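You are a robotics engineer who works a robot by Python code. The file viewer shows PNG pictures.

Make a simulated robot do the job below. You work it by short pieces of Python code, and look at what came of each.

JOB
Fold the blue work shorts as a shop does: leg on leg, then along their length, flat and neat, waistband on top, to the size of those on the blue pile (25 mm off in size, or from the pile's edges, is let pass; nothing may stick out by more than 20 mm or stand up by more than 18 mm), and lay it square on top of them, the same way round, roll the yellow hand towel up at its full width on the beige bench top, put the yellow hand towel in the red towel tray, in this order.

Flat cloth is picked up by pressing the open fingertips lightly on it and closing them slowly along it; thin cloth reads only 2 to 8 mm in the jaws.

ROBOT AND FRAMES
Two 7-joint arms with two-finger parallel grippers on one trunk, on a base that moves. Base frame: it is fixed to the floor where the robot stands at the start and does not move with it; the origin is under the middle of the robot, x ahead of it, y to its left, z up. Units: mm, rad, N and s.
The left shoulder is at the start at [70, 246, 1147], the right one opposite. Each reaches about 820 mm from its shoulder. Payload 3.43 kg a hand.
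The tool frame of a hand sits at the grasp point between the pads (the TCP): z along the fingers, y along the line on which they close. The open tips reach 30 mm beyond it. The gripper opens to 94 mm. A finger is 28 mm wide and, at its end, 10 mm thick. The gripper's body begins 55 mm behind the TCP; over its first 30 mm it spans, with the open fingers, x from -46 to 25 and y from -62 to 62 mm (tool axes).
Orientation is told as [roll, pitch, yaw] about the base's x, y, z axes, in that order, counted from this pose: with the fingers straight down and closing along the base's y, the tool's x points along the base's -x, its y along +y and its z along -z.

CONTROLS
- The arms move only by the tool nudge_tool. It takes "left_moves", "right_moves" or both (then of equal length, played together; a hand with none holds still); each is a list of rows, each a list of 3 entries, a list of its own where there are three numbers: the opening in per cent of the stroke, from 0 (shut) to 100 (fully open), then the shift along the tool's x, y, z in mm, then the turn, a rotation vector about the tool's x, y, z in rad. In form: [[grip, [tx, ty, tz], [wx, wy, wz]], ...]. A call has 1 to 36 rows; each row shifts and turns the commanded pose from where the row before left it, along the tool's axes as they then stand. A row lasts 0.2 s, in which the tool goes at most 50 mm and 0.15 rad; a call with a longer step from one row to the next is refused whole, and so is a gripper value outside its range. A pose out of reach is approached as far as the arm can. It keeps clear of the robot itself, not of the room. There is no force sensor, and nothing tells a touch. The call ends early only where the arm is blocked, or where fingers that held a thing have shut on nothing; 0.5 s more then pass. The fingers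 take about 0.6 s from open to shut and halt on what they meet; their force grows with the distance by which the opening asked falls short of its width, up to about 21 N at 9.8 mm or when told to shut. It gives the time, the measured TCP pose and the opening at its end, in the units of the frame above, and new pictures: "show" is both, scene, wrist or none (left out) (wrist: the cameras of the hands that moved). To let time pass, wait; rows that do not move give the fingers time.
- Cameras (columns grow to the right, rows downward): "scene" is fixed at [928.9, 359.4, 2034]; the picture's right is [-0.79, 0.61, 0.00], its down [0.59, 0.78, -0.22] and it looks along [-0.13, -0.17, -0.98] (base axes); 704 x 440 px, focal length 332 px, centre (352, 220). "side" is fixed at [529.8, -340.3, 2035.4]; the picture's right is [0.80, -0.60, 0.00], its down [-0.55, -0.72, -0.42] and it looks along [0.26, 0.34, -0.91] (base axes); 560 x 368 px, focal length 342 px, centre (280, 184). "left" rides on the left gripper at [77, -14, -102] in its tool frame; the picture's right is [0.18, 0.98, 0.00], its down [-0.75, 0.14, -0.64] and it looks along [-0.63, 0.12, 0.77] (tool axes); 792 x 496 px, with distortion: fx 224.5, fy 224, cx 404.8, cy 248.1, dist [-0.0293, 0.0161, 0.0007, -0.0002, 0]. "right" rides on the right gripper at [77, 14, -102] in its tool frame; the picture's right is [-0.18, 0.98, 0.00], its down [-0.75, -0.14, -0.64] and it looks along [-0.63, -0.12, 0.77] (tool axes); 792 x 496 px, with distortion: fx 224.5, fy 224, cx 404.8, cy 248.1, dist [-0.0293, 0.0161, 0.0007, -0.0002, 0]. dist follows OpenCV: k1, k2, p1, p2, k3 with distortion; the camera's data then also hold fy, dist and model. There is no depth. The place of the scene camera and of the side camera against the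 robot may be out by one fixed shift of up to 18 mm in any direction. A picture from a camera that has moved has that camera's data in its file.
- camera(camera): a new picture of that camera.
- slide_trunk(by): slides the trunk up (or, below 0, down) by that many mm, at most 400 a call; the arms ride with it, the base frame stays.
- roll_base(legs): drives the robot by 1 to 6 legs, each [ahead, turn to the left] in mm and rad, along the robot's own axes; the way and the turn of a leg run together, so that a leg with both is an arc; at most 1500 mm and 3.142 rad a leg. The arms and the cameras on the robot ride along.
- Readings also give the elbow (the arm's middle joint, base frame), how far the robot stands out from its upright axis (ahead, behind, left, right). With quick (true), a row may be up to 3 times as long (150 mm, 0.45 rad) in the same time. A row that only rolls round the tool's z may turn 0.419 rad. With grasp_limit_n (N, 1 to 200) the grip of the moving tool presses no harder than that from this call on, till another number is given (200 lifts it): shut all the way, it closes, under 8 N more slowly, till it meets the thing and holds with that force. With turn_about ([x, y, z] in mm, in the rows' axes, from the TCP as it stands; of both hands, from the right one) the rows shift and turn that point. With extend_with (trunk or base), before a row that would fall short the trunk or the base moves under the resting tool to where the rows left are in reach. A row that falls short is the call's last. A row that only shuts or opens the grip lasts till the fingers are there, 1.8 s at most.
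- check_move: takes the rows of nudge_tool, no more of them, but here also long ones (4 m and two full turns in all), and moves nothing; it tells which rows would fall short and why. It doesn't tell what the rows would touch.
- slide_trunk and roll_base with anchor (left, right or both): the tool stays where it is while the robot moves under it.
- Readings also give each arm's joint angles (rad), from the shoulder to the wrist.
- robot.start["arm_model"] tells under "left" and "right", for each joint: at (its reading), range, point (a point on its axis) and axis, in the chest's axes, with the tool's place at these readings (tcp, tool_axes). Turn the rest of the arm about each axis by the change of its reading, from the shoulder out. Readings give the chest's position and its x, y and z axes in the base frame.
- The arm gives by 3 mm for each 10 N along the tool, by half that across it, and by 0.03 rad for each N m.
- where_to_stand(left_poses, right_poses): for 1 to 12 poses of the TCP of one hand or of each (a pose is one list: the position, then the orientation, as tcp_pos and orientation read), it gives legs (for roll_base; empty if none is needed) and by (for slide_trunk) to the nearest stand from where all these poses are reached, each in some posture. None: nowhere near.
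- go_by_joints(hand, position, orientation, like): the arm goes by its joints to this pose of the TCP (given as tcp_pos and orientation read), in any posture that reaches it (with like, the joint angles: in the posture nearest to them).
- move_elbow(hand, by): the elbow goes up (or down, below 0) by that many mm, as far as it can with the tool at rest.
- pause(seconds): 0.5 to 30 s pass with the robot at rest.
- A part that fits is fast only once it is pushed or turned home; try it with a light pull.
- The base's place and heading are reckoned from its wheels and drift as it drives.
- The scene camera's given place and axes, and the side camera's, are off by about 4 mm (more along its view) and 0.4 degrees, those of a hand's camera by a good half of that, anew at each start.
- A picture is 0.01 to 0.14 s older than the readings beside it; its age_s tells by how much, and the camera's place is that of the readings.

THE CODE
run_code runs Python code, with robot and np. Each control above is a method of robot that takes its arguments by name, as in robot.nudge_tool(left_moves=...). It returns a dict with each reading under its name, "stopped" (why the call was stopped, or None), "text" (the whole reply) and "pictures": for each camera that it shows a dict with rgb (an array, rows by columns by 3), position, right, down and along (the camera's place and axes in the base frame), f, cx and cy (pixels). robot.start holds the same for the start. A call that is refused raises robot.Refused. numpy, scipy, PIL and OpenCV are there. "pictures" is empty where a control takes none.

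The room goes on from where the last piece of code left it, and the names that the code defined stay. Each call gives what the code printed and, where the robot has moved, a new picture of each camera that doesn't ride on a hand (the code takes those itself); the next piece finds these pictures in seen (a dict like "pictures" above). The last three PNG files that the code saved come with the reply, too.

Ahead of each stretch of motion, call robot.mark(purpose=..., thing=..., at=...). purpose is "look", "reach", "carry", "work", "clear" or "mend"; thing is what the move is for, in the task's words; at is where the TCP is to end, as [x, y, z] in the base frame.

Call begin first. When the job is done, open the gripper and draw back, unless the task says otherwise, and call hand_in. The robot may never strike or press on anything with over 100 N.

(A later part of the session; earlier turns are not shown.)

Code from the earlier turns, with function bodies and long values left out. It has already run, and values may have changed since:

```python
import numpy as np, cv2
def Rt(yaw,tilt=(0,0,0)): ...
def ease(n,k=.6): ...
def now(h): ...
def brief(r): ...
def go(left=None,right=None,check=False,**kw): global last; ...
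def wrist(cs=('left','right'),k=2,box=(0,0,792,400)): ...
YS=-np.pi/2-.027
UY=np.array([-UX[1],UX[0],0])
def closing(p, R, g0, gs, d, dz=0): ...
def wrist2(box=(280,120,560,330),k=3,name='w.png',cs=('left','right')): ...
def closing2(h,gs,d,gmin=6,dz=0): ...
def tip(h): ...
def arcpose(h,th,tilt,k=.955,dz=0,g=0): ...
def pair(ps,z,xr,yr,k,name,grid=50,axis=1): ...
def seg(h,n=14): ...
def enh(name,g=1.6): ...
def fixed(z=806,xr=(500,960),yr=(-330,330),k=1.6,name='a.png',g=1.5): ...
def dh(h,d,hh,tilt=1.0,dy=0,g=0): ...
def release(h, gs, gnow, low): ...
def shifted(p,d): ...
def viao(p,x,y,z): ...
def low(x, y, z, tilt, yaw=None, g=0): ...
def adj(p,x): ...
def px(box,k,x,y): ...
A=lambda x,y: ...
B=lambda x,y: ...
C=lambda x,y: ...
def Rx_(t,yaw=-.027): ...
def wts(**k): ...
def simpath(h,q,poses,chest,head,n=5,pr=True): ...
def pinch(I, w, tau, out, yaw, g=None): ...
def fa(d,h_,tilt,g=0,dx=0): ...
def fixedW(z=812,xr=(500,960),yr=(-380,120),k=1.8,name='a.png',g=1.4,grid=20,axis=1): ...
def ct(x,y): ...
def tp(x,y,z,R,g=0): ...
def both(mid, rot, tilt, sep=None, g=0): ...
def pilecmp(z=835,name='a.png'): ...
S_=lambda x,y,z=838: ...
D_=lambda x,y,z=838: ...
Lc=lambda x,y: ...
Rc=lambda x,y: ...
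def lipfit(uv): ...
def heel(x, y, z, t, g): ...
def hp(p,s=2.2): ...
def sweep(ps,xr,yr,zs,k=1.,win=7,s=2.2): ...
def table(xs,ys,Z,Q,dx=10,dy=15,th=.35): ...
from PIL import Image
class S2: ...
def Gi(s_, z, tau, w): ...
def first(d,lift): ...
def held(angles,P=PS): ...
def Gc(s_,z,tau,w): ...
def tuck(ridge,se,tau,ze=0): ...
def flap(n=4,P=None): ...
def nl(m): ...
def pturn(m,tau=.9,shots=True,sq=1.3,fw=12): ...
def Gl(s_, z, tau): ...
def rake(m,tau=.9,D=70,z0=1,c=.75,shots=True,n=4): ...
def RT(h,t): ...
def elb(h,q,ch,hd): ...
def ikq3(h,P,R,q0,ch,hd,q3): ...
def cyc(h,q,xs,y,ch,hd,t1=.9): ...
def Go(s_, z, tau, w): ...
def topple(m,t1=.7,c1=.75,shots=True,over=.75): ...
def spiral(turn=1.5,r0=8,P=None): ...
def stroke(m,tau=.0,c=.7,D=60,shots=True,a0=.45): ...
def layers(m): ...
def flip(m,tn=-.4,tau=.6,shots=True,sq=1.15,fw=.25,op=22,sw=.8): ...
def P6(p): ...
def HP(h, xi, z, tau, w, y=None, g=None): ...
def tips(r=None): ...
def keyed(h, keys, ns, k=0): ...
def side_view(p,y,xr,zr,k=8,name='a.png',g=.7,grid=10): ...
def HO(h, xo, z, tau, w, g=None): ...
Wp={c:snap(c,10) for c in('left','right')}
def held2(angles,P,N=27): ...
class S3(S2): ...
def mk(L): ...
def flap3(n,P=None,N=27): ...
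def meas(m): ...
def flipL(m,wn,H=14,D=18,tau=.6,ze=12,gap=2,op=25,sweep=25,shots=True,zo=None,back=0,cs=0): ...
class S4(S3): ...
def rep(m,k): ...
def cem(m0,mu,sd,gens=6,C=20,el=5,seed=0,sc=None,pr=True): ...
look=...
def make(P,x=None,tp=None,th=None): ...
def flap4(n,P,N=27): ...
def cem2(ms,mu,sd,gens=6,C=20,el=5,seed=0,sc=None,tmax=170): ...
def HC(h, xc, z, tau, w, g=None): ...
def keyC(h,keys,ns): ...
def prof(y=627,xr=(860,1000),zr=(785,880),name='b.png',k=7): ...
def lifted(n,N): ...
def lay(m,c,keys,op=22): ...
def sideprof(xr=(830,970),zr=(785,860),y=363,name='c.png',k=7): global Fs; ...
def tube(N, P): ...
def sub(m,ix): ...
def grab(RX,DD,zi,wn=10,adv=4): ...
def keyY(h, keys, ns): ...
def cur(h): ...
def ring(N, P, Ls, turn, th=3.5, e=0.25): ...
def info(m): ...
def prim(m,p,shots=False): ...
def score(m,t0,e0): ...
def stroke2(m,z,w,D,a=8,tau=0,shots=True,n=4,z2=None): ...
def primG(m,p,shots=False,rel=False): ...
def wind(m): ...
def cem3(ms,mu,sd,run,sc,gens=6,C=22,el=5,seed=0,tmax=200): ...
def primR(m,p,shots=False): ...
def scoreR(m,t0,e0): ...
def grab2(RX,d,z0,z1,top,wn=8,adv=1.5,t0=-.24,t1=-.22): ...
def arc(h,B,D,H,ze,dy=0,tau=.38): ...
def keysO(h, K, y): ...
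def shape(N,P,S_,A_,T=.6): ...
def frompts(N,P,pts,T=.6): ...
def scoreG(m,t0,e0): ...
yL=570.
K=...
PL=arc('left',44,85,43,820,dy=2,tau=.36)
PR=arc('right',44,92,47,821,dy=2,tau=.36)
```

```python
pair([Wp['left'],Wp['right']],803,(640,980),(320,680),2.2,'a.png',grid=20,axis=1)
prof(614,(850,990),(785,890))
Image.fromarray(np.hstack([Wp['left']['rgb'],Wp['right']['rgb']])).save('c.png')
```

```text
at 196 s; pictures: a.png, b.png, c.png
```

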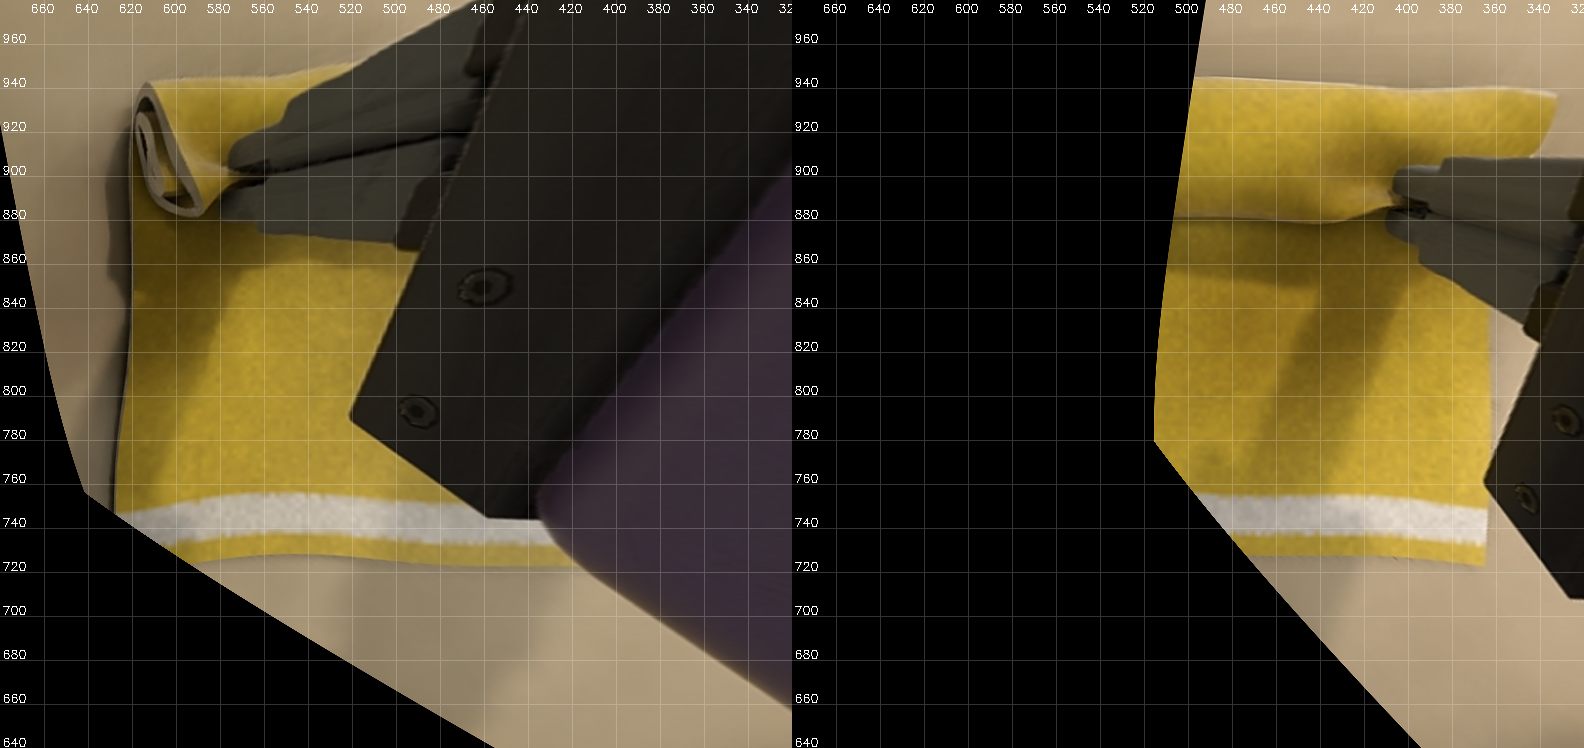

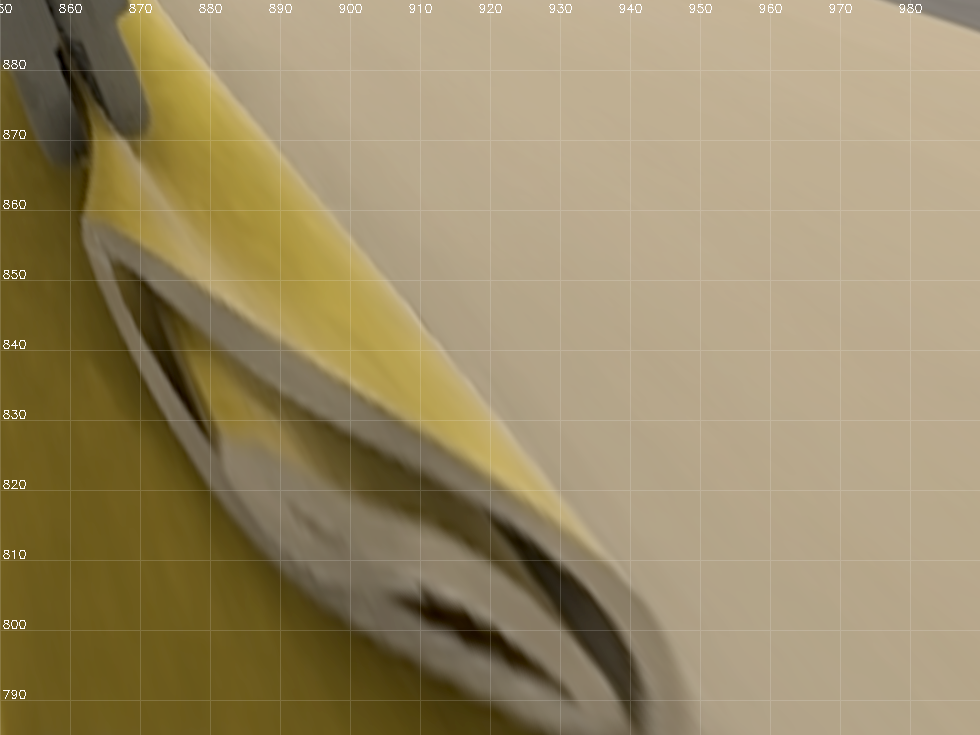

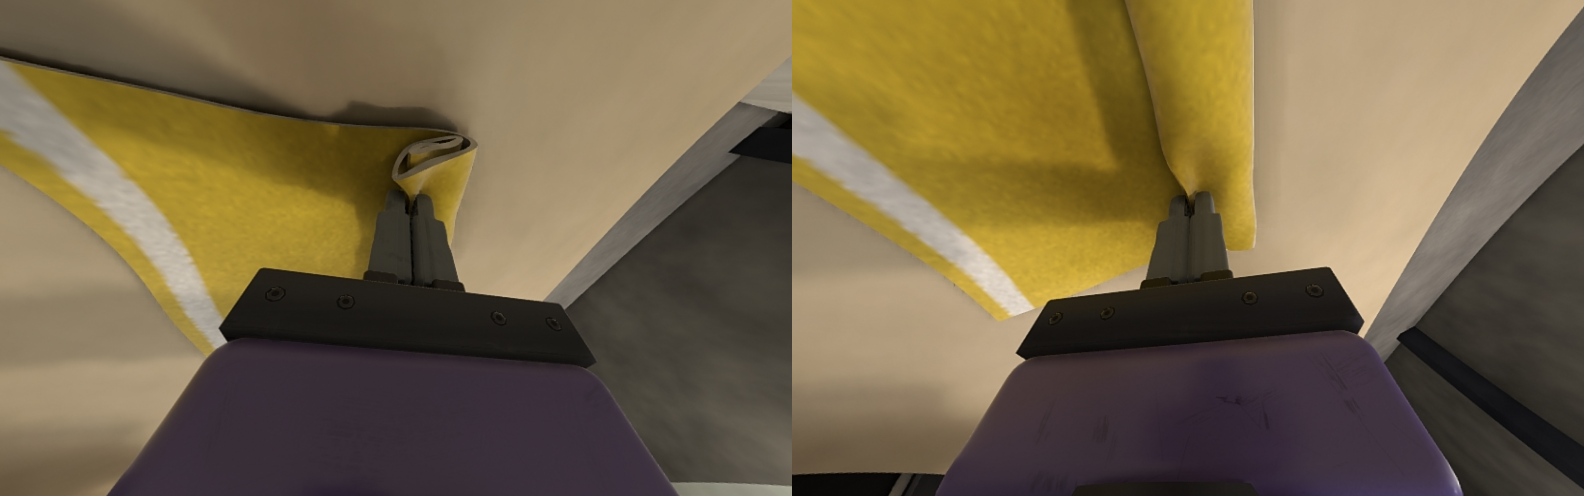

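```python
yR=403.5
PR=keysO('right',[(886,821,.28,12),(882,820.5,.16,21),(877,821.5,.05,29),(874,826,0,34),(877,839,-.04,36),(897,850,-.1,38),(922,852,-.16,40)],yR)
robot.mark(purpose="reach",thing="yellow hand towel",at=[float(v) for v in PR[-1][0].round()])
go(None,PR,check=True)
r=go(None,PR);tips()
look();sideprof()
pair([Wp['left'],Wp['right']],818,(830,970),(340,650),3,'b.png',grid=10,axis=0)
```

```text
right_moves 7 max step 26.1 0.12
every row is in reach
t 198.2 stopped None base [507.0, 232.7, 0.37]
  left [877.2, 572.3, 848.8] [0.361, -0.002, -1.602] w 5.8 q [2.059, -0.239, -0.035, 1.934, -0.808, 0.37, -1.117] meas-cmd [-1.24  0.01  0.72]
  right [906.5, 401.9, 885.6] [-0.157, 0.0, -1.597] w 40.8 q [1.061, 0.281, 1.686, 1.504, 0.675, 1.812, -0.543] meas-cmd [-0.53 -0.94  0.8 ]
   left near tip [885.1 572.  819.7] far tip [890.5 571.8 821.8] w 5.8 elbow [751.0, 517.0, 1352.0]
   right near tip [881.7 402.6 859.2] far tip [922.  401.5 852.8] w 40.8 elbow [913.0, 68.0, 1109.0]
at 198 s; pictures: scene, side, a.png, c.png, b.png
```

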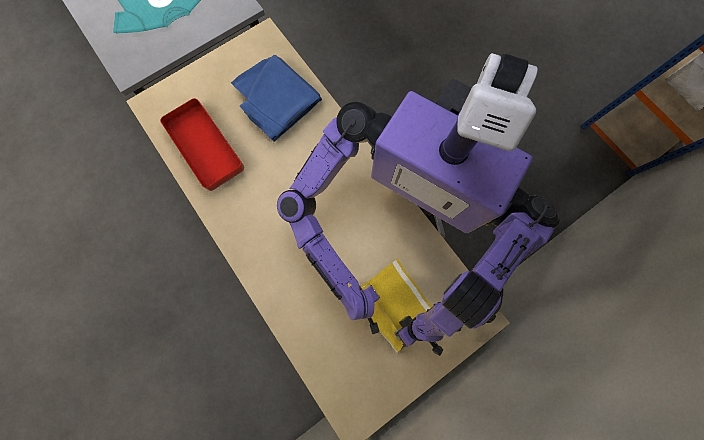

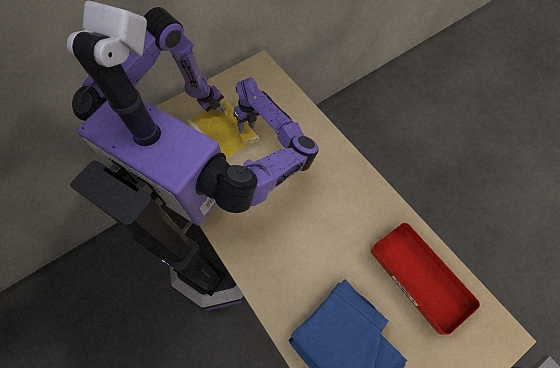

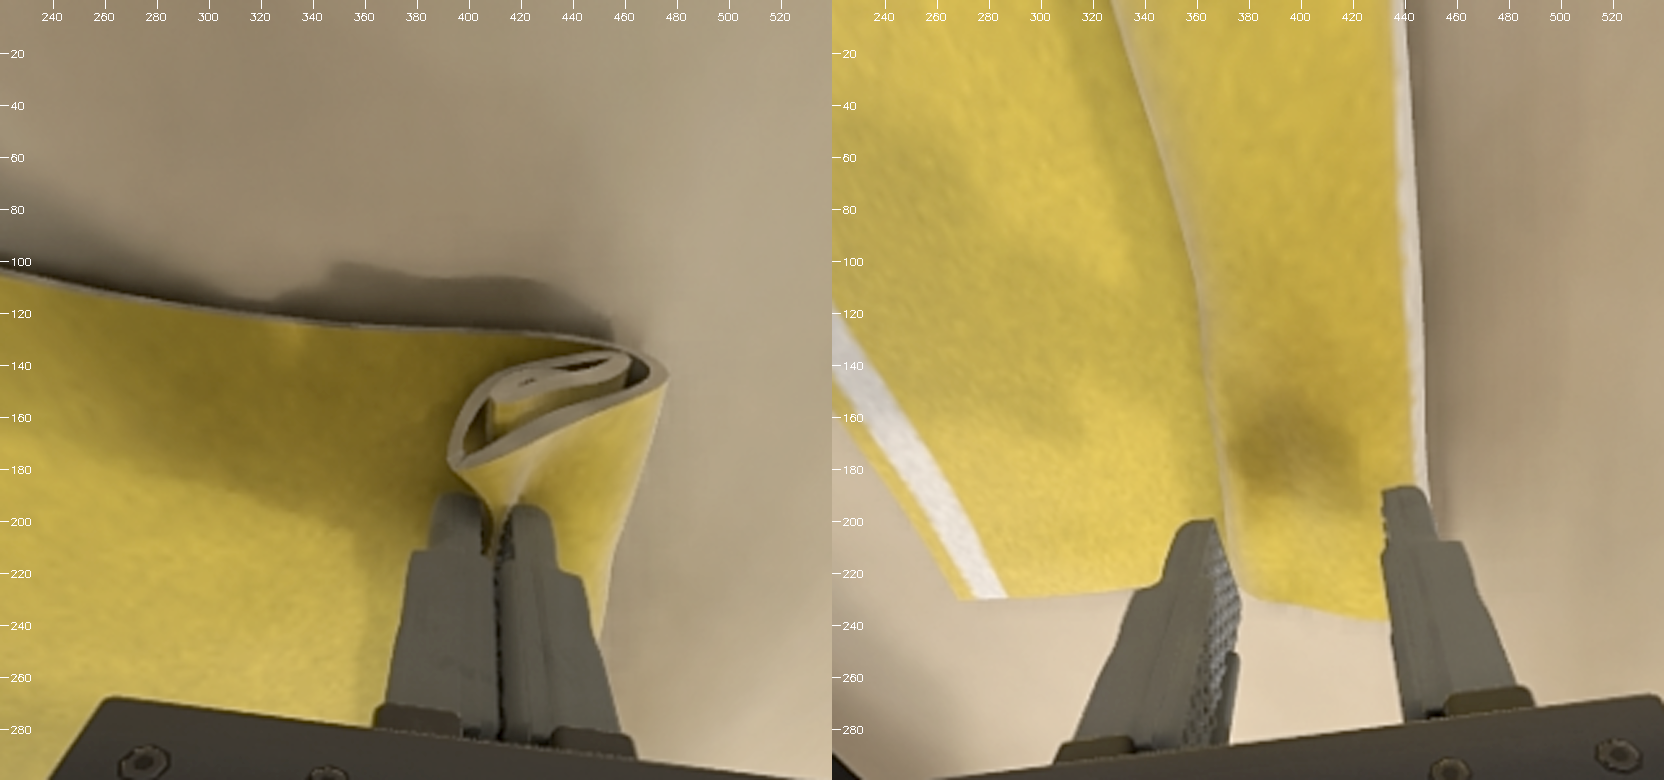

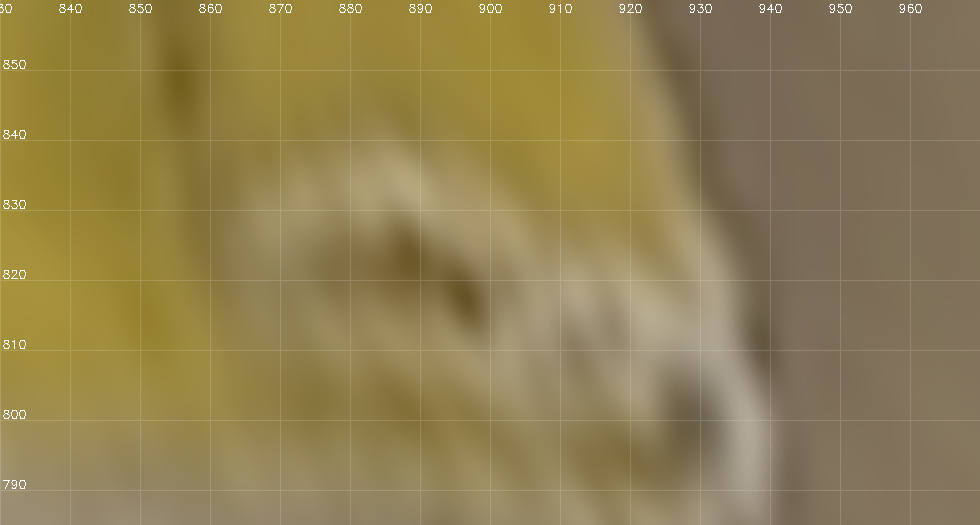

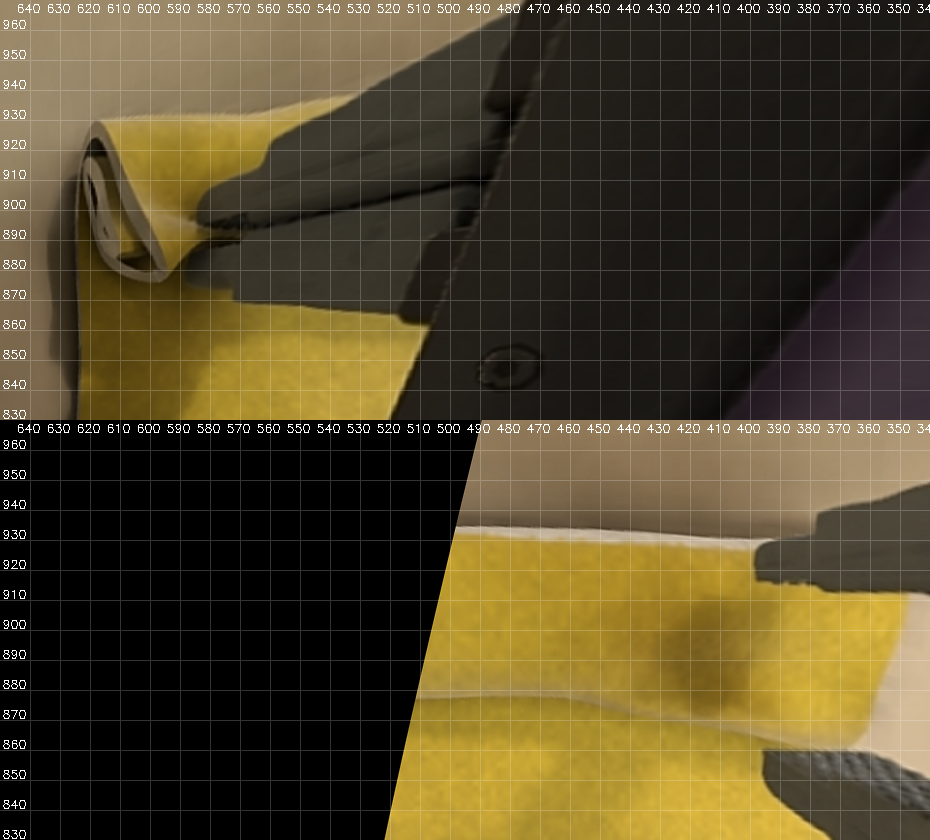

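```python
K=[(893,851,-.2,42),(902,840,-.24,43),(903,826,-.26,43),(903,817,-.26,43),(904,815.5,-.26,34),(907.5,814,-.25,26),(913,813,-.24,18),(918,812.3,-.23,11)]
PR=[HP('right',*k,y=yR) for k in K]+[tp(923.5,yR,811.2,Rt(YS,.22*UY),0),tp(923.5,yR,811.5,Rt(YS,.2*UY),0)]
robot.mark(purpose="reach",thing="yellow hand towel",at=[float(v) for v in PR[-1][0].round()])
go(None,PR,check=True)
r=go(None,PR);tips()
look();sideprof()
pair([Wp['left'],Wp['right']],818,(830,970),(340,650),3,'b.png',grid=10,axis=0)
```

```text
right_moves 10 max step 16.1 0.04
every row is in reach
t 200.7 stopped None base [507.0, 232.7, 0.37]
  left [876.9, 572.0, 848.9] [0.361, -0.002, -1.602] w 5.8 q [2.059, -0.239, -0.035, 1.934, -0.808, 0.37, -1.117] meas-cmd [-1.54 -0.29  0.82]
  right [928.3, 403.2, 843.2] [-0.202, 0.0, -1.595] w 12.2 q [1.016, 0.23, 1.682, 1.306, 0.731, 1.723, -0.648] meas-cmd [-1.16 -0.14  2.3 ]
   left near tip [884.8 571.7 819.8] far tip [890.2 571.5 821.9] w 5.8 elbow [751.0, 517.0, 1352.0]
   right near tip [916.3 403.5 815. ] far tip [928.3 403.2 812.6] w 12.2 elbow [904.0, 80.0, 1097.0]
at 201 s; pictures: scene, side, a.png, c.png, b.png
```

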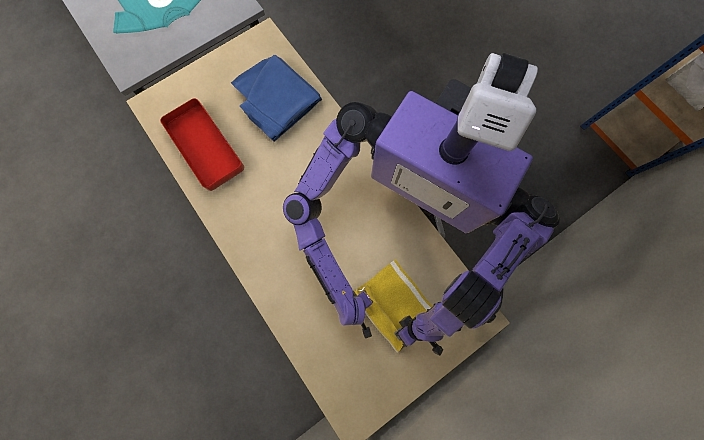

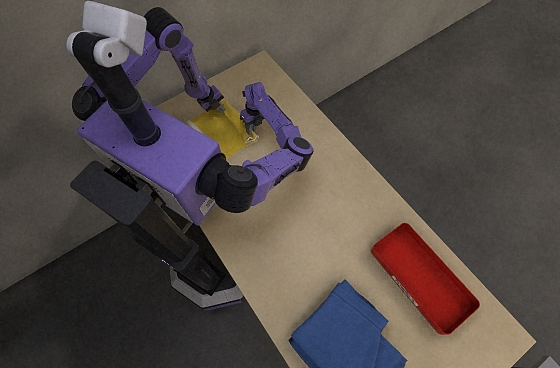

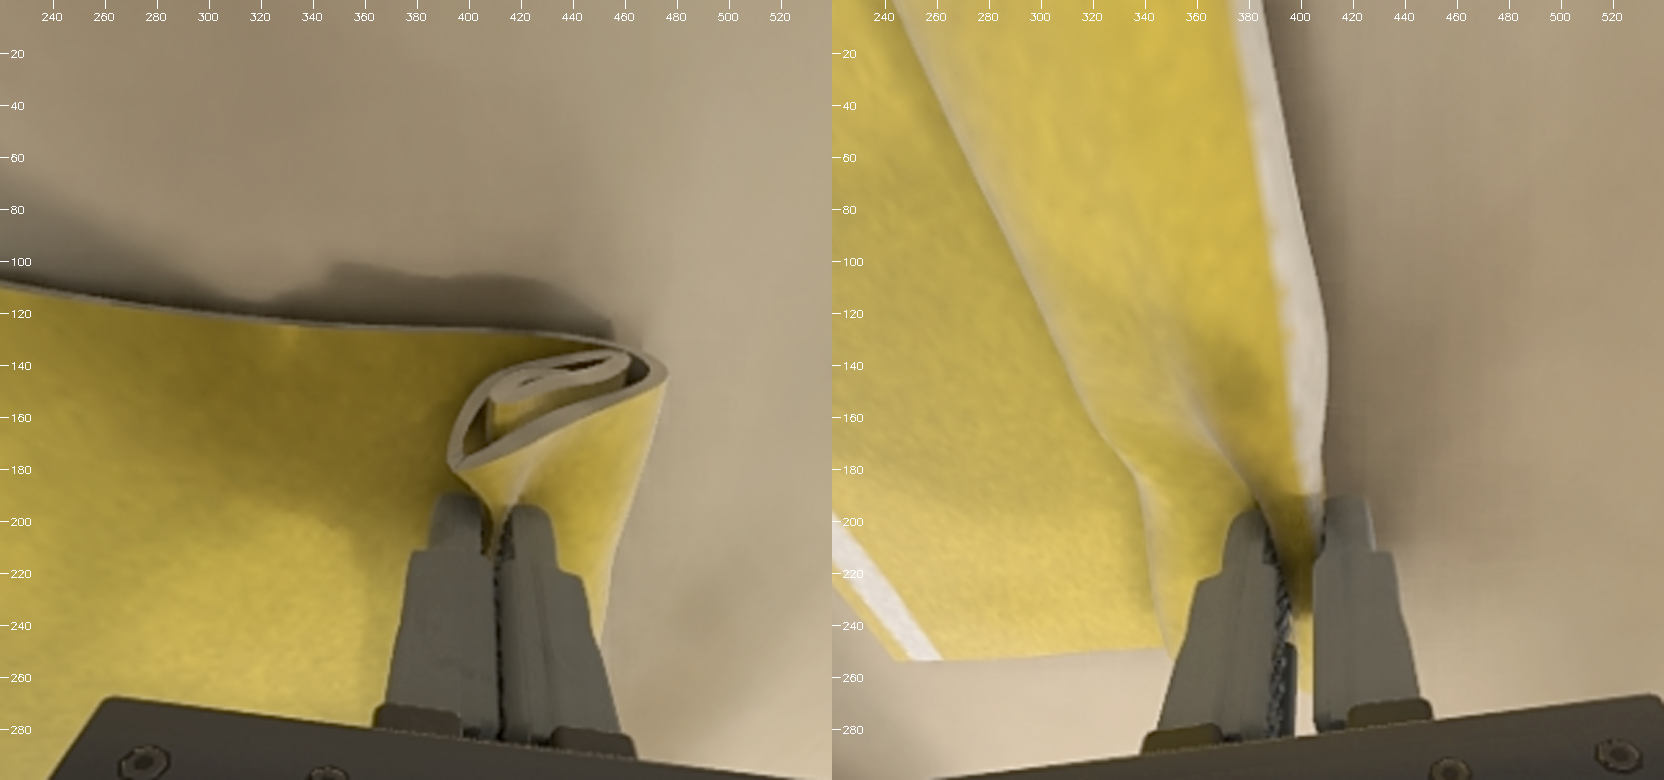

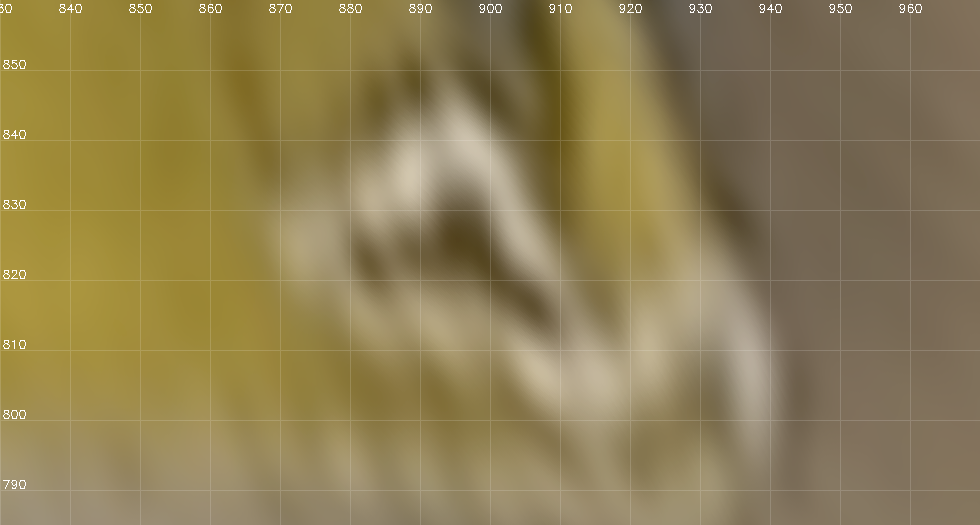

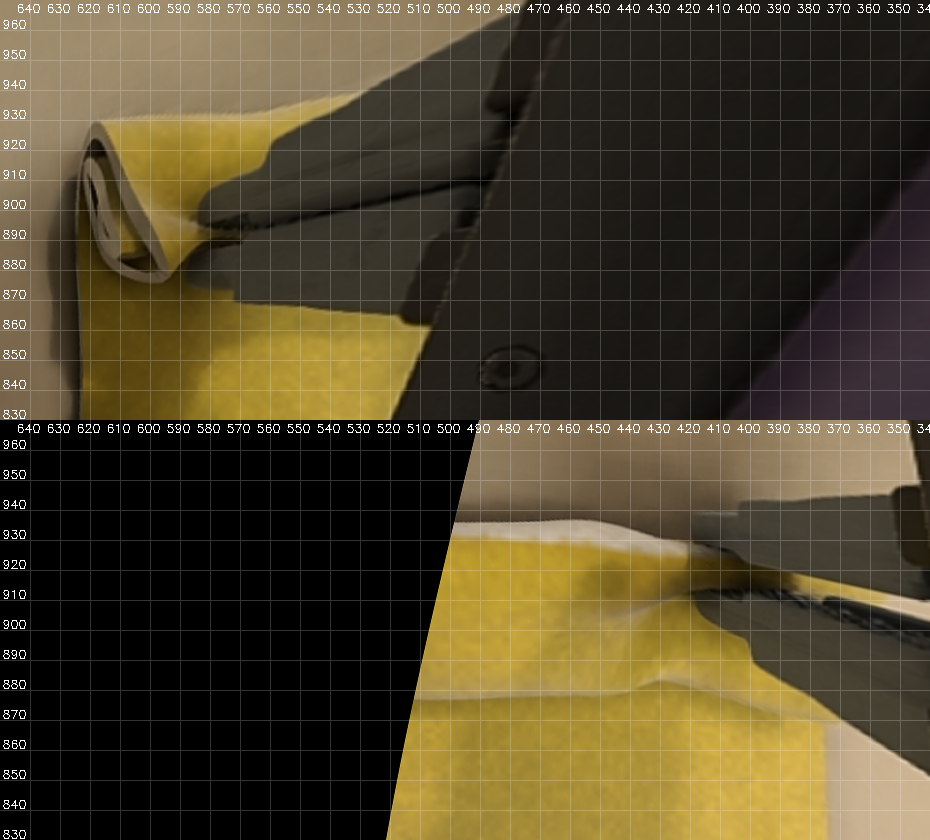

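```python
yL=572.
PL=keysO('left',[(888,821,.27,12),(884,820.5,.16,21),(879,821.5,.05,29),(876,826,0,34),(879,839,-.04,36),(897,850,-.1,38),(920,852,-.16,40)],yL)
robot.mark(purpose="reach",thing="yellow hand towel",at=[float(v) for v in PL[-1][0].round()])
go(PL,None,check=True)
r=go(PL,None);tips()
look();prof(616,(850,990),(780,870))
pair([Wp['left'],Wp['right']],818,(830,970),(340,650),3,'c.png',grid=10,axis=0)
```

```text
left_moves 7 max step 24.1 0.11
every row is in reach
t 202.9 stopped None base [507.0, 232.7, 0.37]
  left [903.1, 570.5, 885.5] [-0.159, -0.004, -1.597] w 40.8 q [1.965, 0.176, 0.407, 1.536, -0.496, -0.911, -1.075] meas-cmd [-1.93 -0.84  0.7 ]
  right [928.6, 403.1, 843.2] [-0.202, 0.0, -1.595] w 12.2 q [1.016, 0.232, 1.681, 1.306, 0.731, 1.723, -0.648] meas-cmd [-0.86 -0.24  2.3 ]
   left near tip [878.2 571.  859.1] far tip [918.5 570.  852.6] w 40.8 elbow [725.0, 621.0, 1331.0]
   right near tip [916.6 403.4 815. ] far tip [928.6 403.1 812.6] w 12.2 elbow [904.0, 80.0, 1097.0]
at 203 s; pictures: scene, side, a.png, b.png, c.png
```

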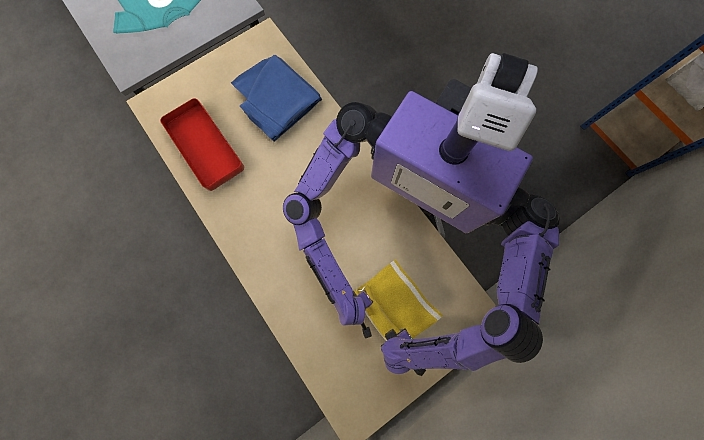

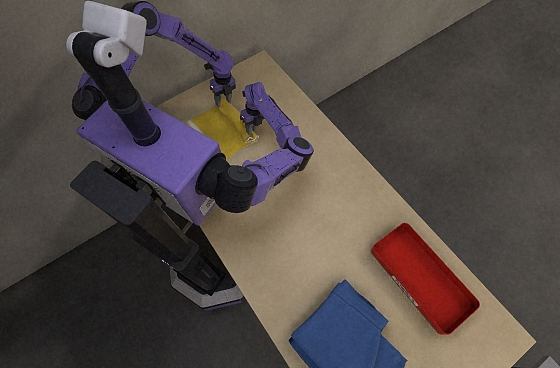

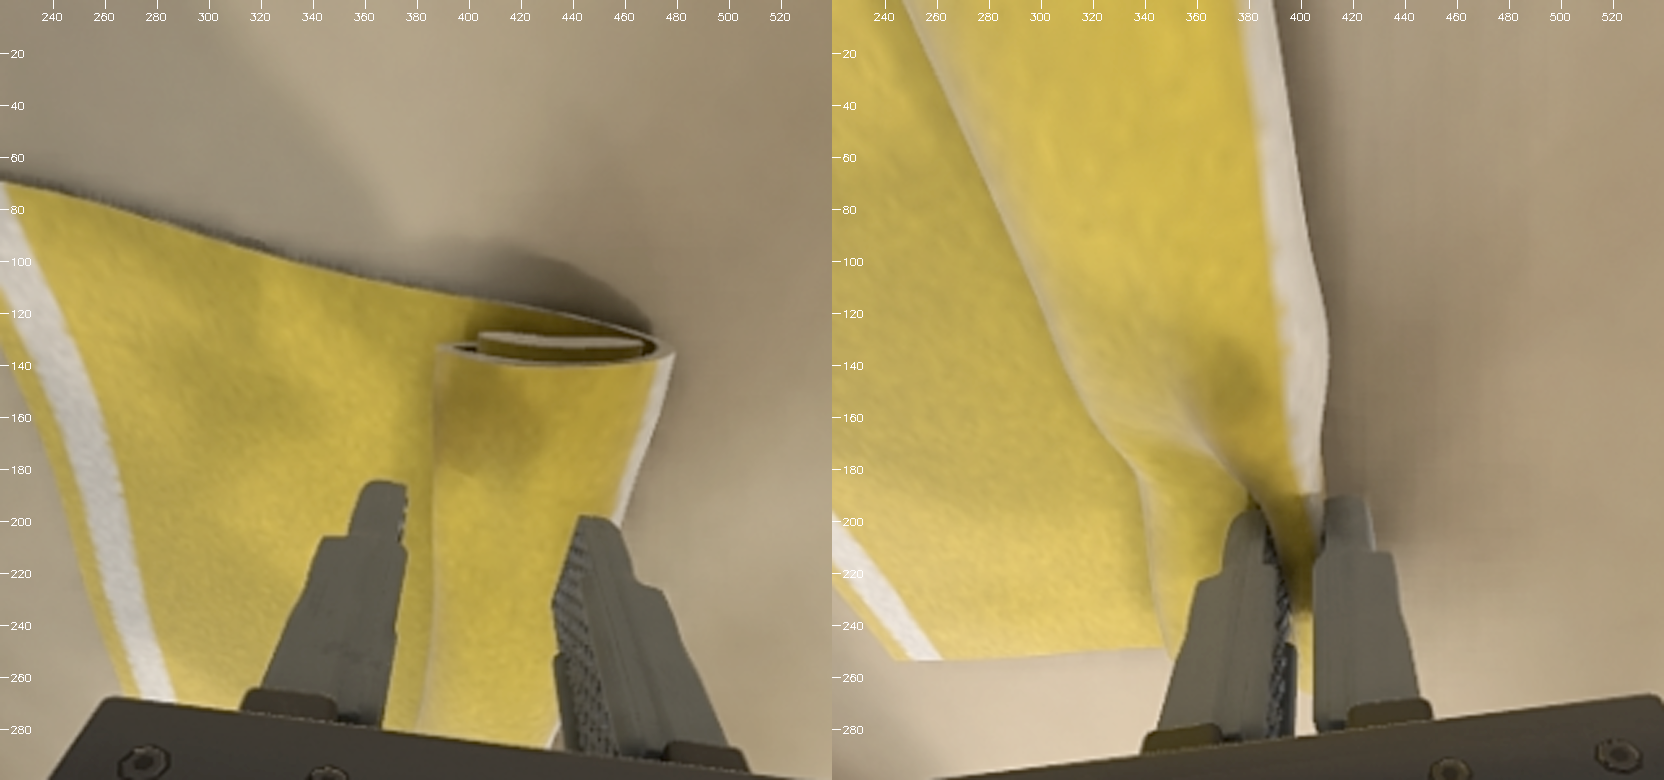

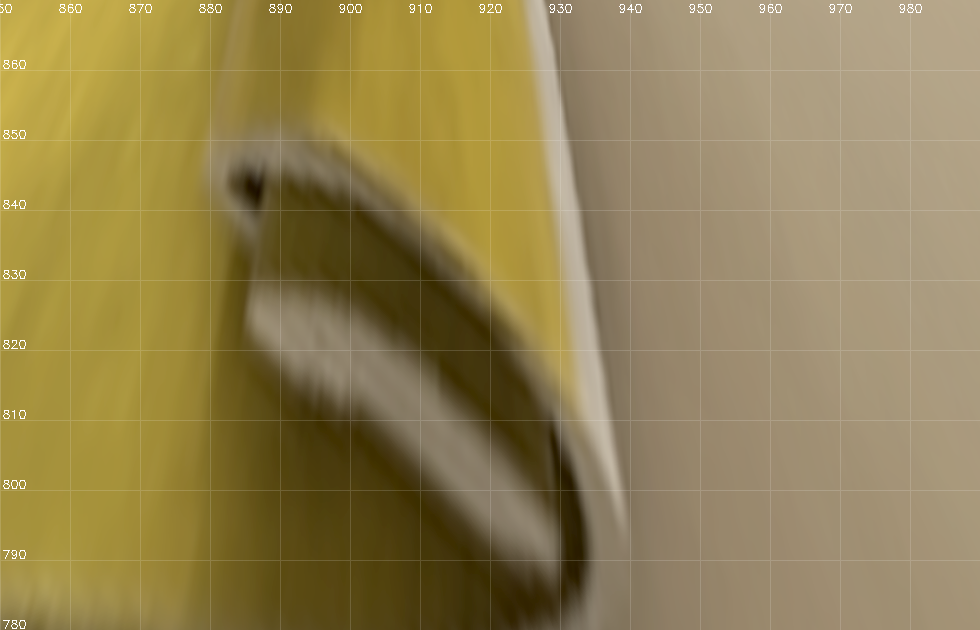

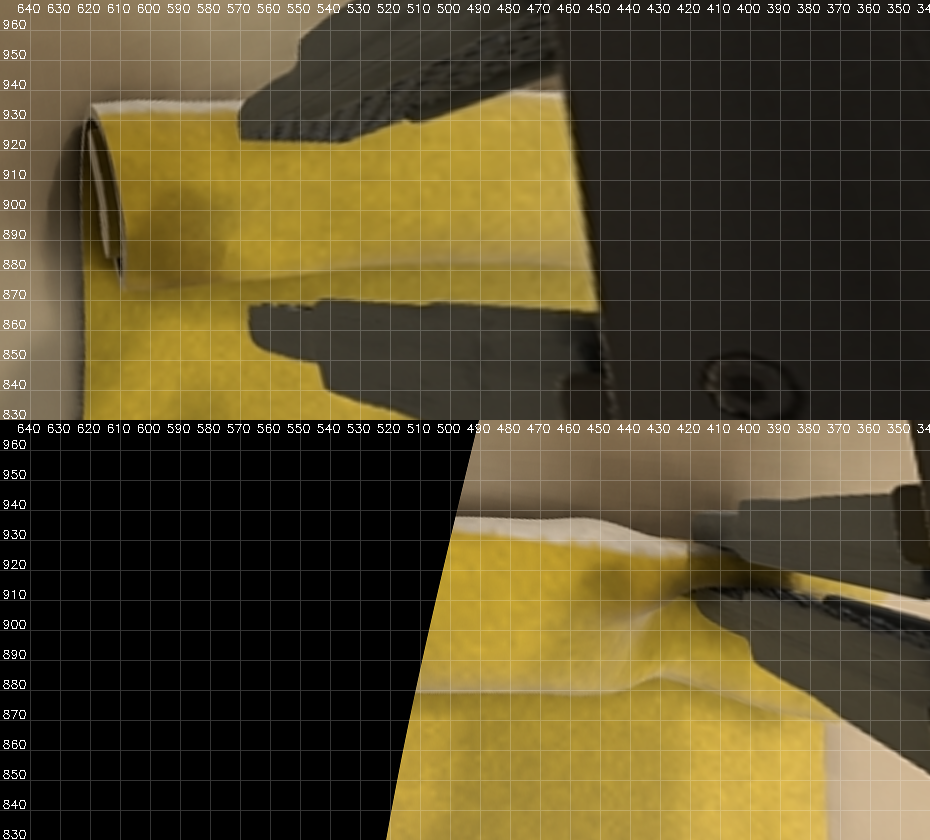

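```python
yL=573.
K=[(897,851,-.2,42),(908,840,-.24,43),(909,826,-.26,43),(909,817.5,-.26,42),(910,816,-.26,34),(913.5,814.8,-.25,26),(918.5,814,-.24,18),(923,813.5,-.23,11.5)]
PL=[HP('left',*k,y=yL) for k in K]+[tp(928.5,yL,812.3,Rt(YS,.22*UY),0),tp(928.5,yL,812.6,Rt(YS,.2*UY),0)]
robot.mark(purpose="reach",thing="yellow hand towel",at=[float(v) for v in PL[-1][0].round()])
go(PL,None,check=True)
r=go(PL,None);tips()
look();prof(616,(850,990),(780,870))
pair([Wp['left'],Wp['right']],803,(680,980),(320,680),2.2,'c.png',grid=20,axis=1)
```

```text
left_moves 10 max step 20.4 0.04
every row is in reach
t 205.5 stopped None base [507.0, 232.7, 0.37]
  left [932.3, 572.0, 845.5] [-0.204, 0.0, -1.597] w 13.4 q [1.766, 0.106, 0.435, 1.246, -0.415, -1.037, -1.117] meas-cmd [-2.16 -0.84  3.5 ]
  right [928.2, 402.9, 843.5] [-0.201, 0.0, -1.597] w 12.0 q [1.016, 0.232, 1.682, 1.306, 0.73, 1.721, -0.648] meas-cmd [-1.26 -0.44  2.6 ]
   left near tip [919.7 572.3 817.5] far tip [932.8 572.  814.8] w 13.4 elbow [745.0, 606.0, 1276.0]
   right near tip [916.3 403.2 815.3] far tip [928.1 402.9 812.9] w 12.0 elbow [904.0, 80.0, 1097.0]
at 206 s; pictures: scene, side, a.png, b.png, c.png
```

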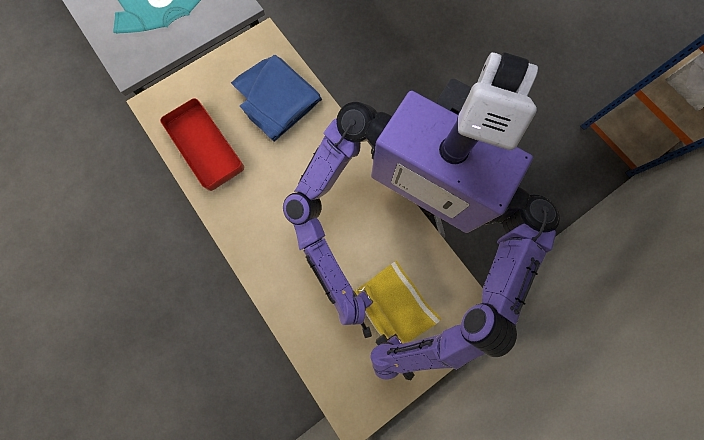

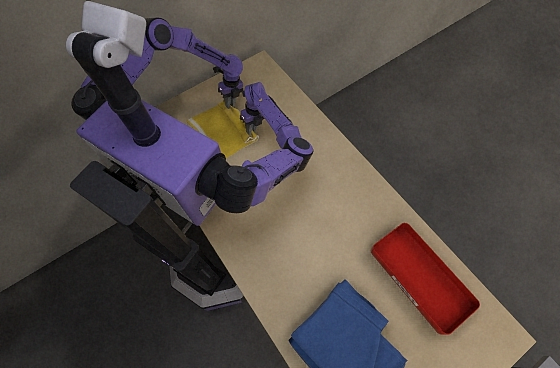

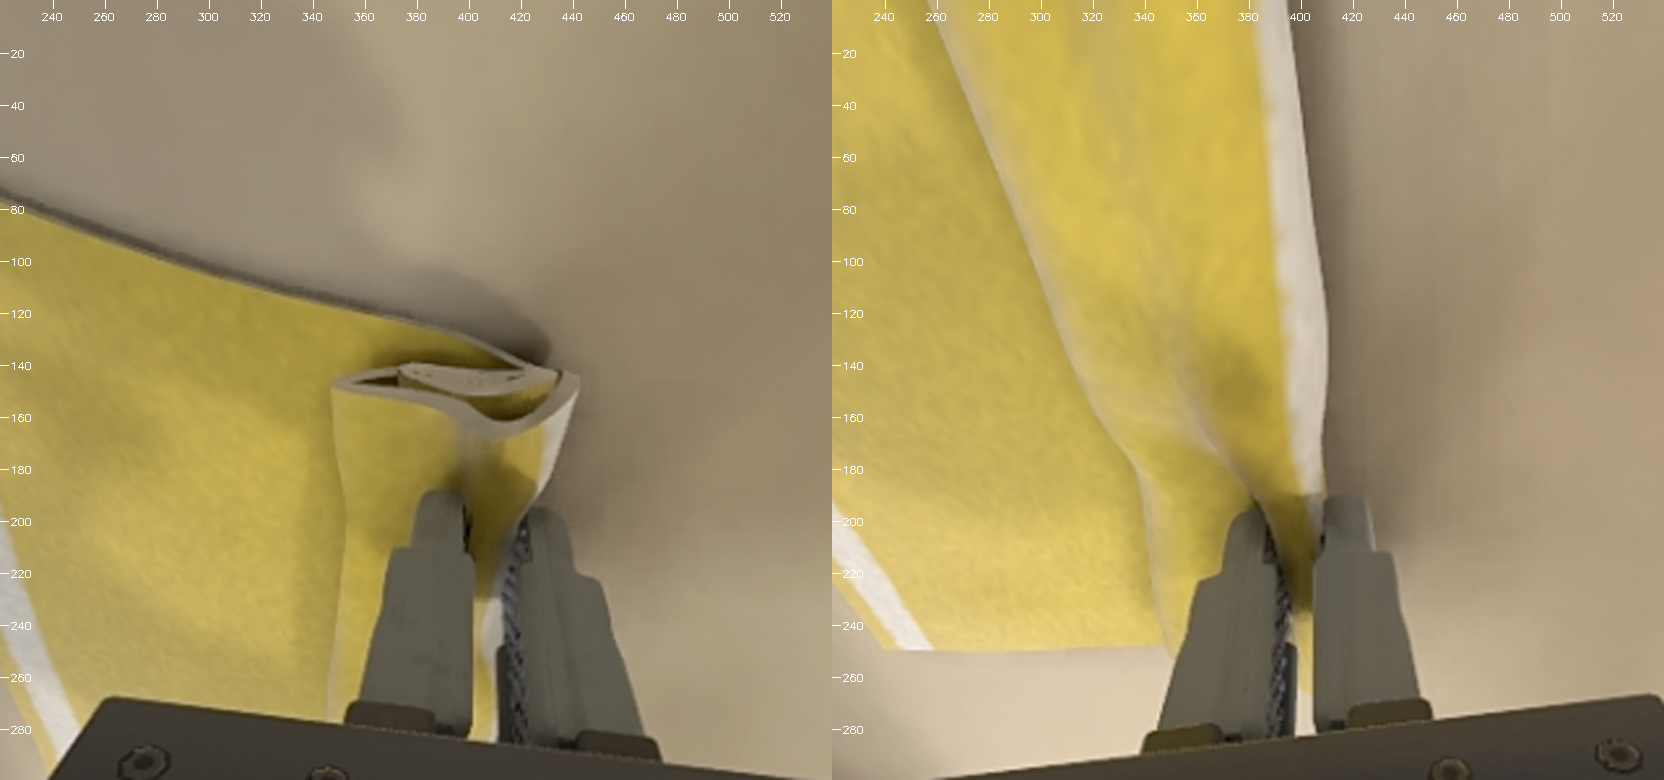

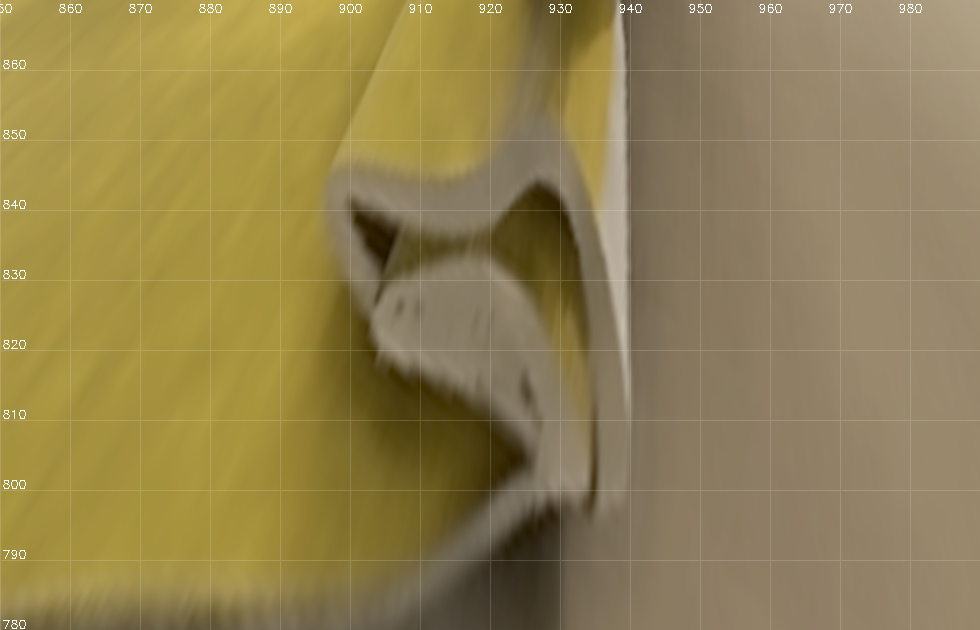

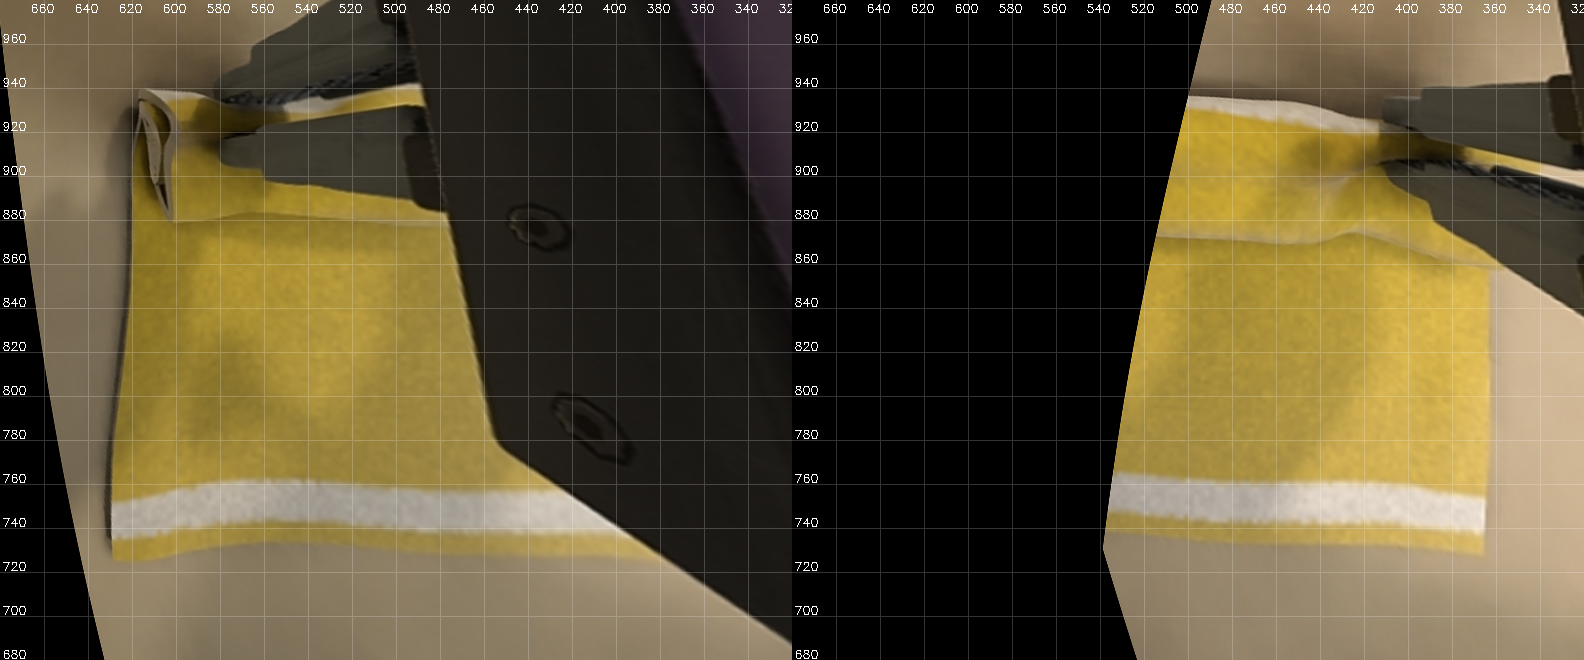

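```python
PL=arc('left',54,96,47,822,dy=5,tau=.36);PR=arc('right',54,97,48,822,dy=5,tau=.36)
robot.mark(purpose="work",thing="yellow hand towel",at=[float(v) for v in PL[-1][0].round()])
go(PL,PR,check=True)
r=go(PL,PR);tips()
look();prof(620,(850,990),(780,880))
pair([Wp['left'],Wp['right']],803,(700,1000),(320,680),2.2,'c.png',grid=20,axis=1)
```

```text
left_moves 8 max step 28.4 0.11
right_moves 8 max step 28.5 0.11
every row is in reach
t 207.9 stopped None base [507.0, 232.7, 0.37]
  left [875.0, 577.0, 851.3] [0.356, 0.002, -1.6] w 12.0 q [2.066, -0.225, -0.038, 1.941, -0.819, 0.363, -1.117] meas-cmd [-0.94 -1.29  1.22]
  right [869.7, 408.1, 851.2] [0.361, 0.0, -1.599] w 11.0 q [1.107, 0.162, 1.372, 1.669, 0.164, 1.848, -0.112] meas-cmd [-0.24 -0.69  1.12]
   left near tip [879.8 576.9 821.1] far tip [891.1 576.6 825.3] w 12.0 elbow [750.0, 521.0, 1355.0]
   right near tip [875.1 407.9 821.2] far tip [885.4 407.7 825.1] w 11.0 elbow [906.0, 101.0, 1111.0]
at 208 s; pictures: scene, side, a.png, b.png, c.png
```

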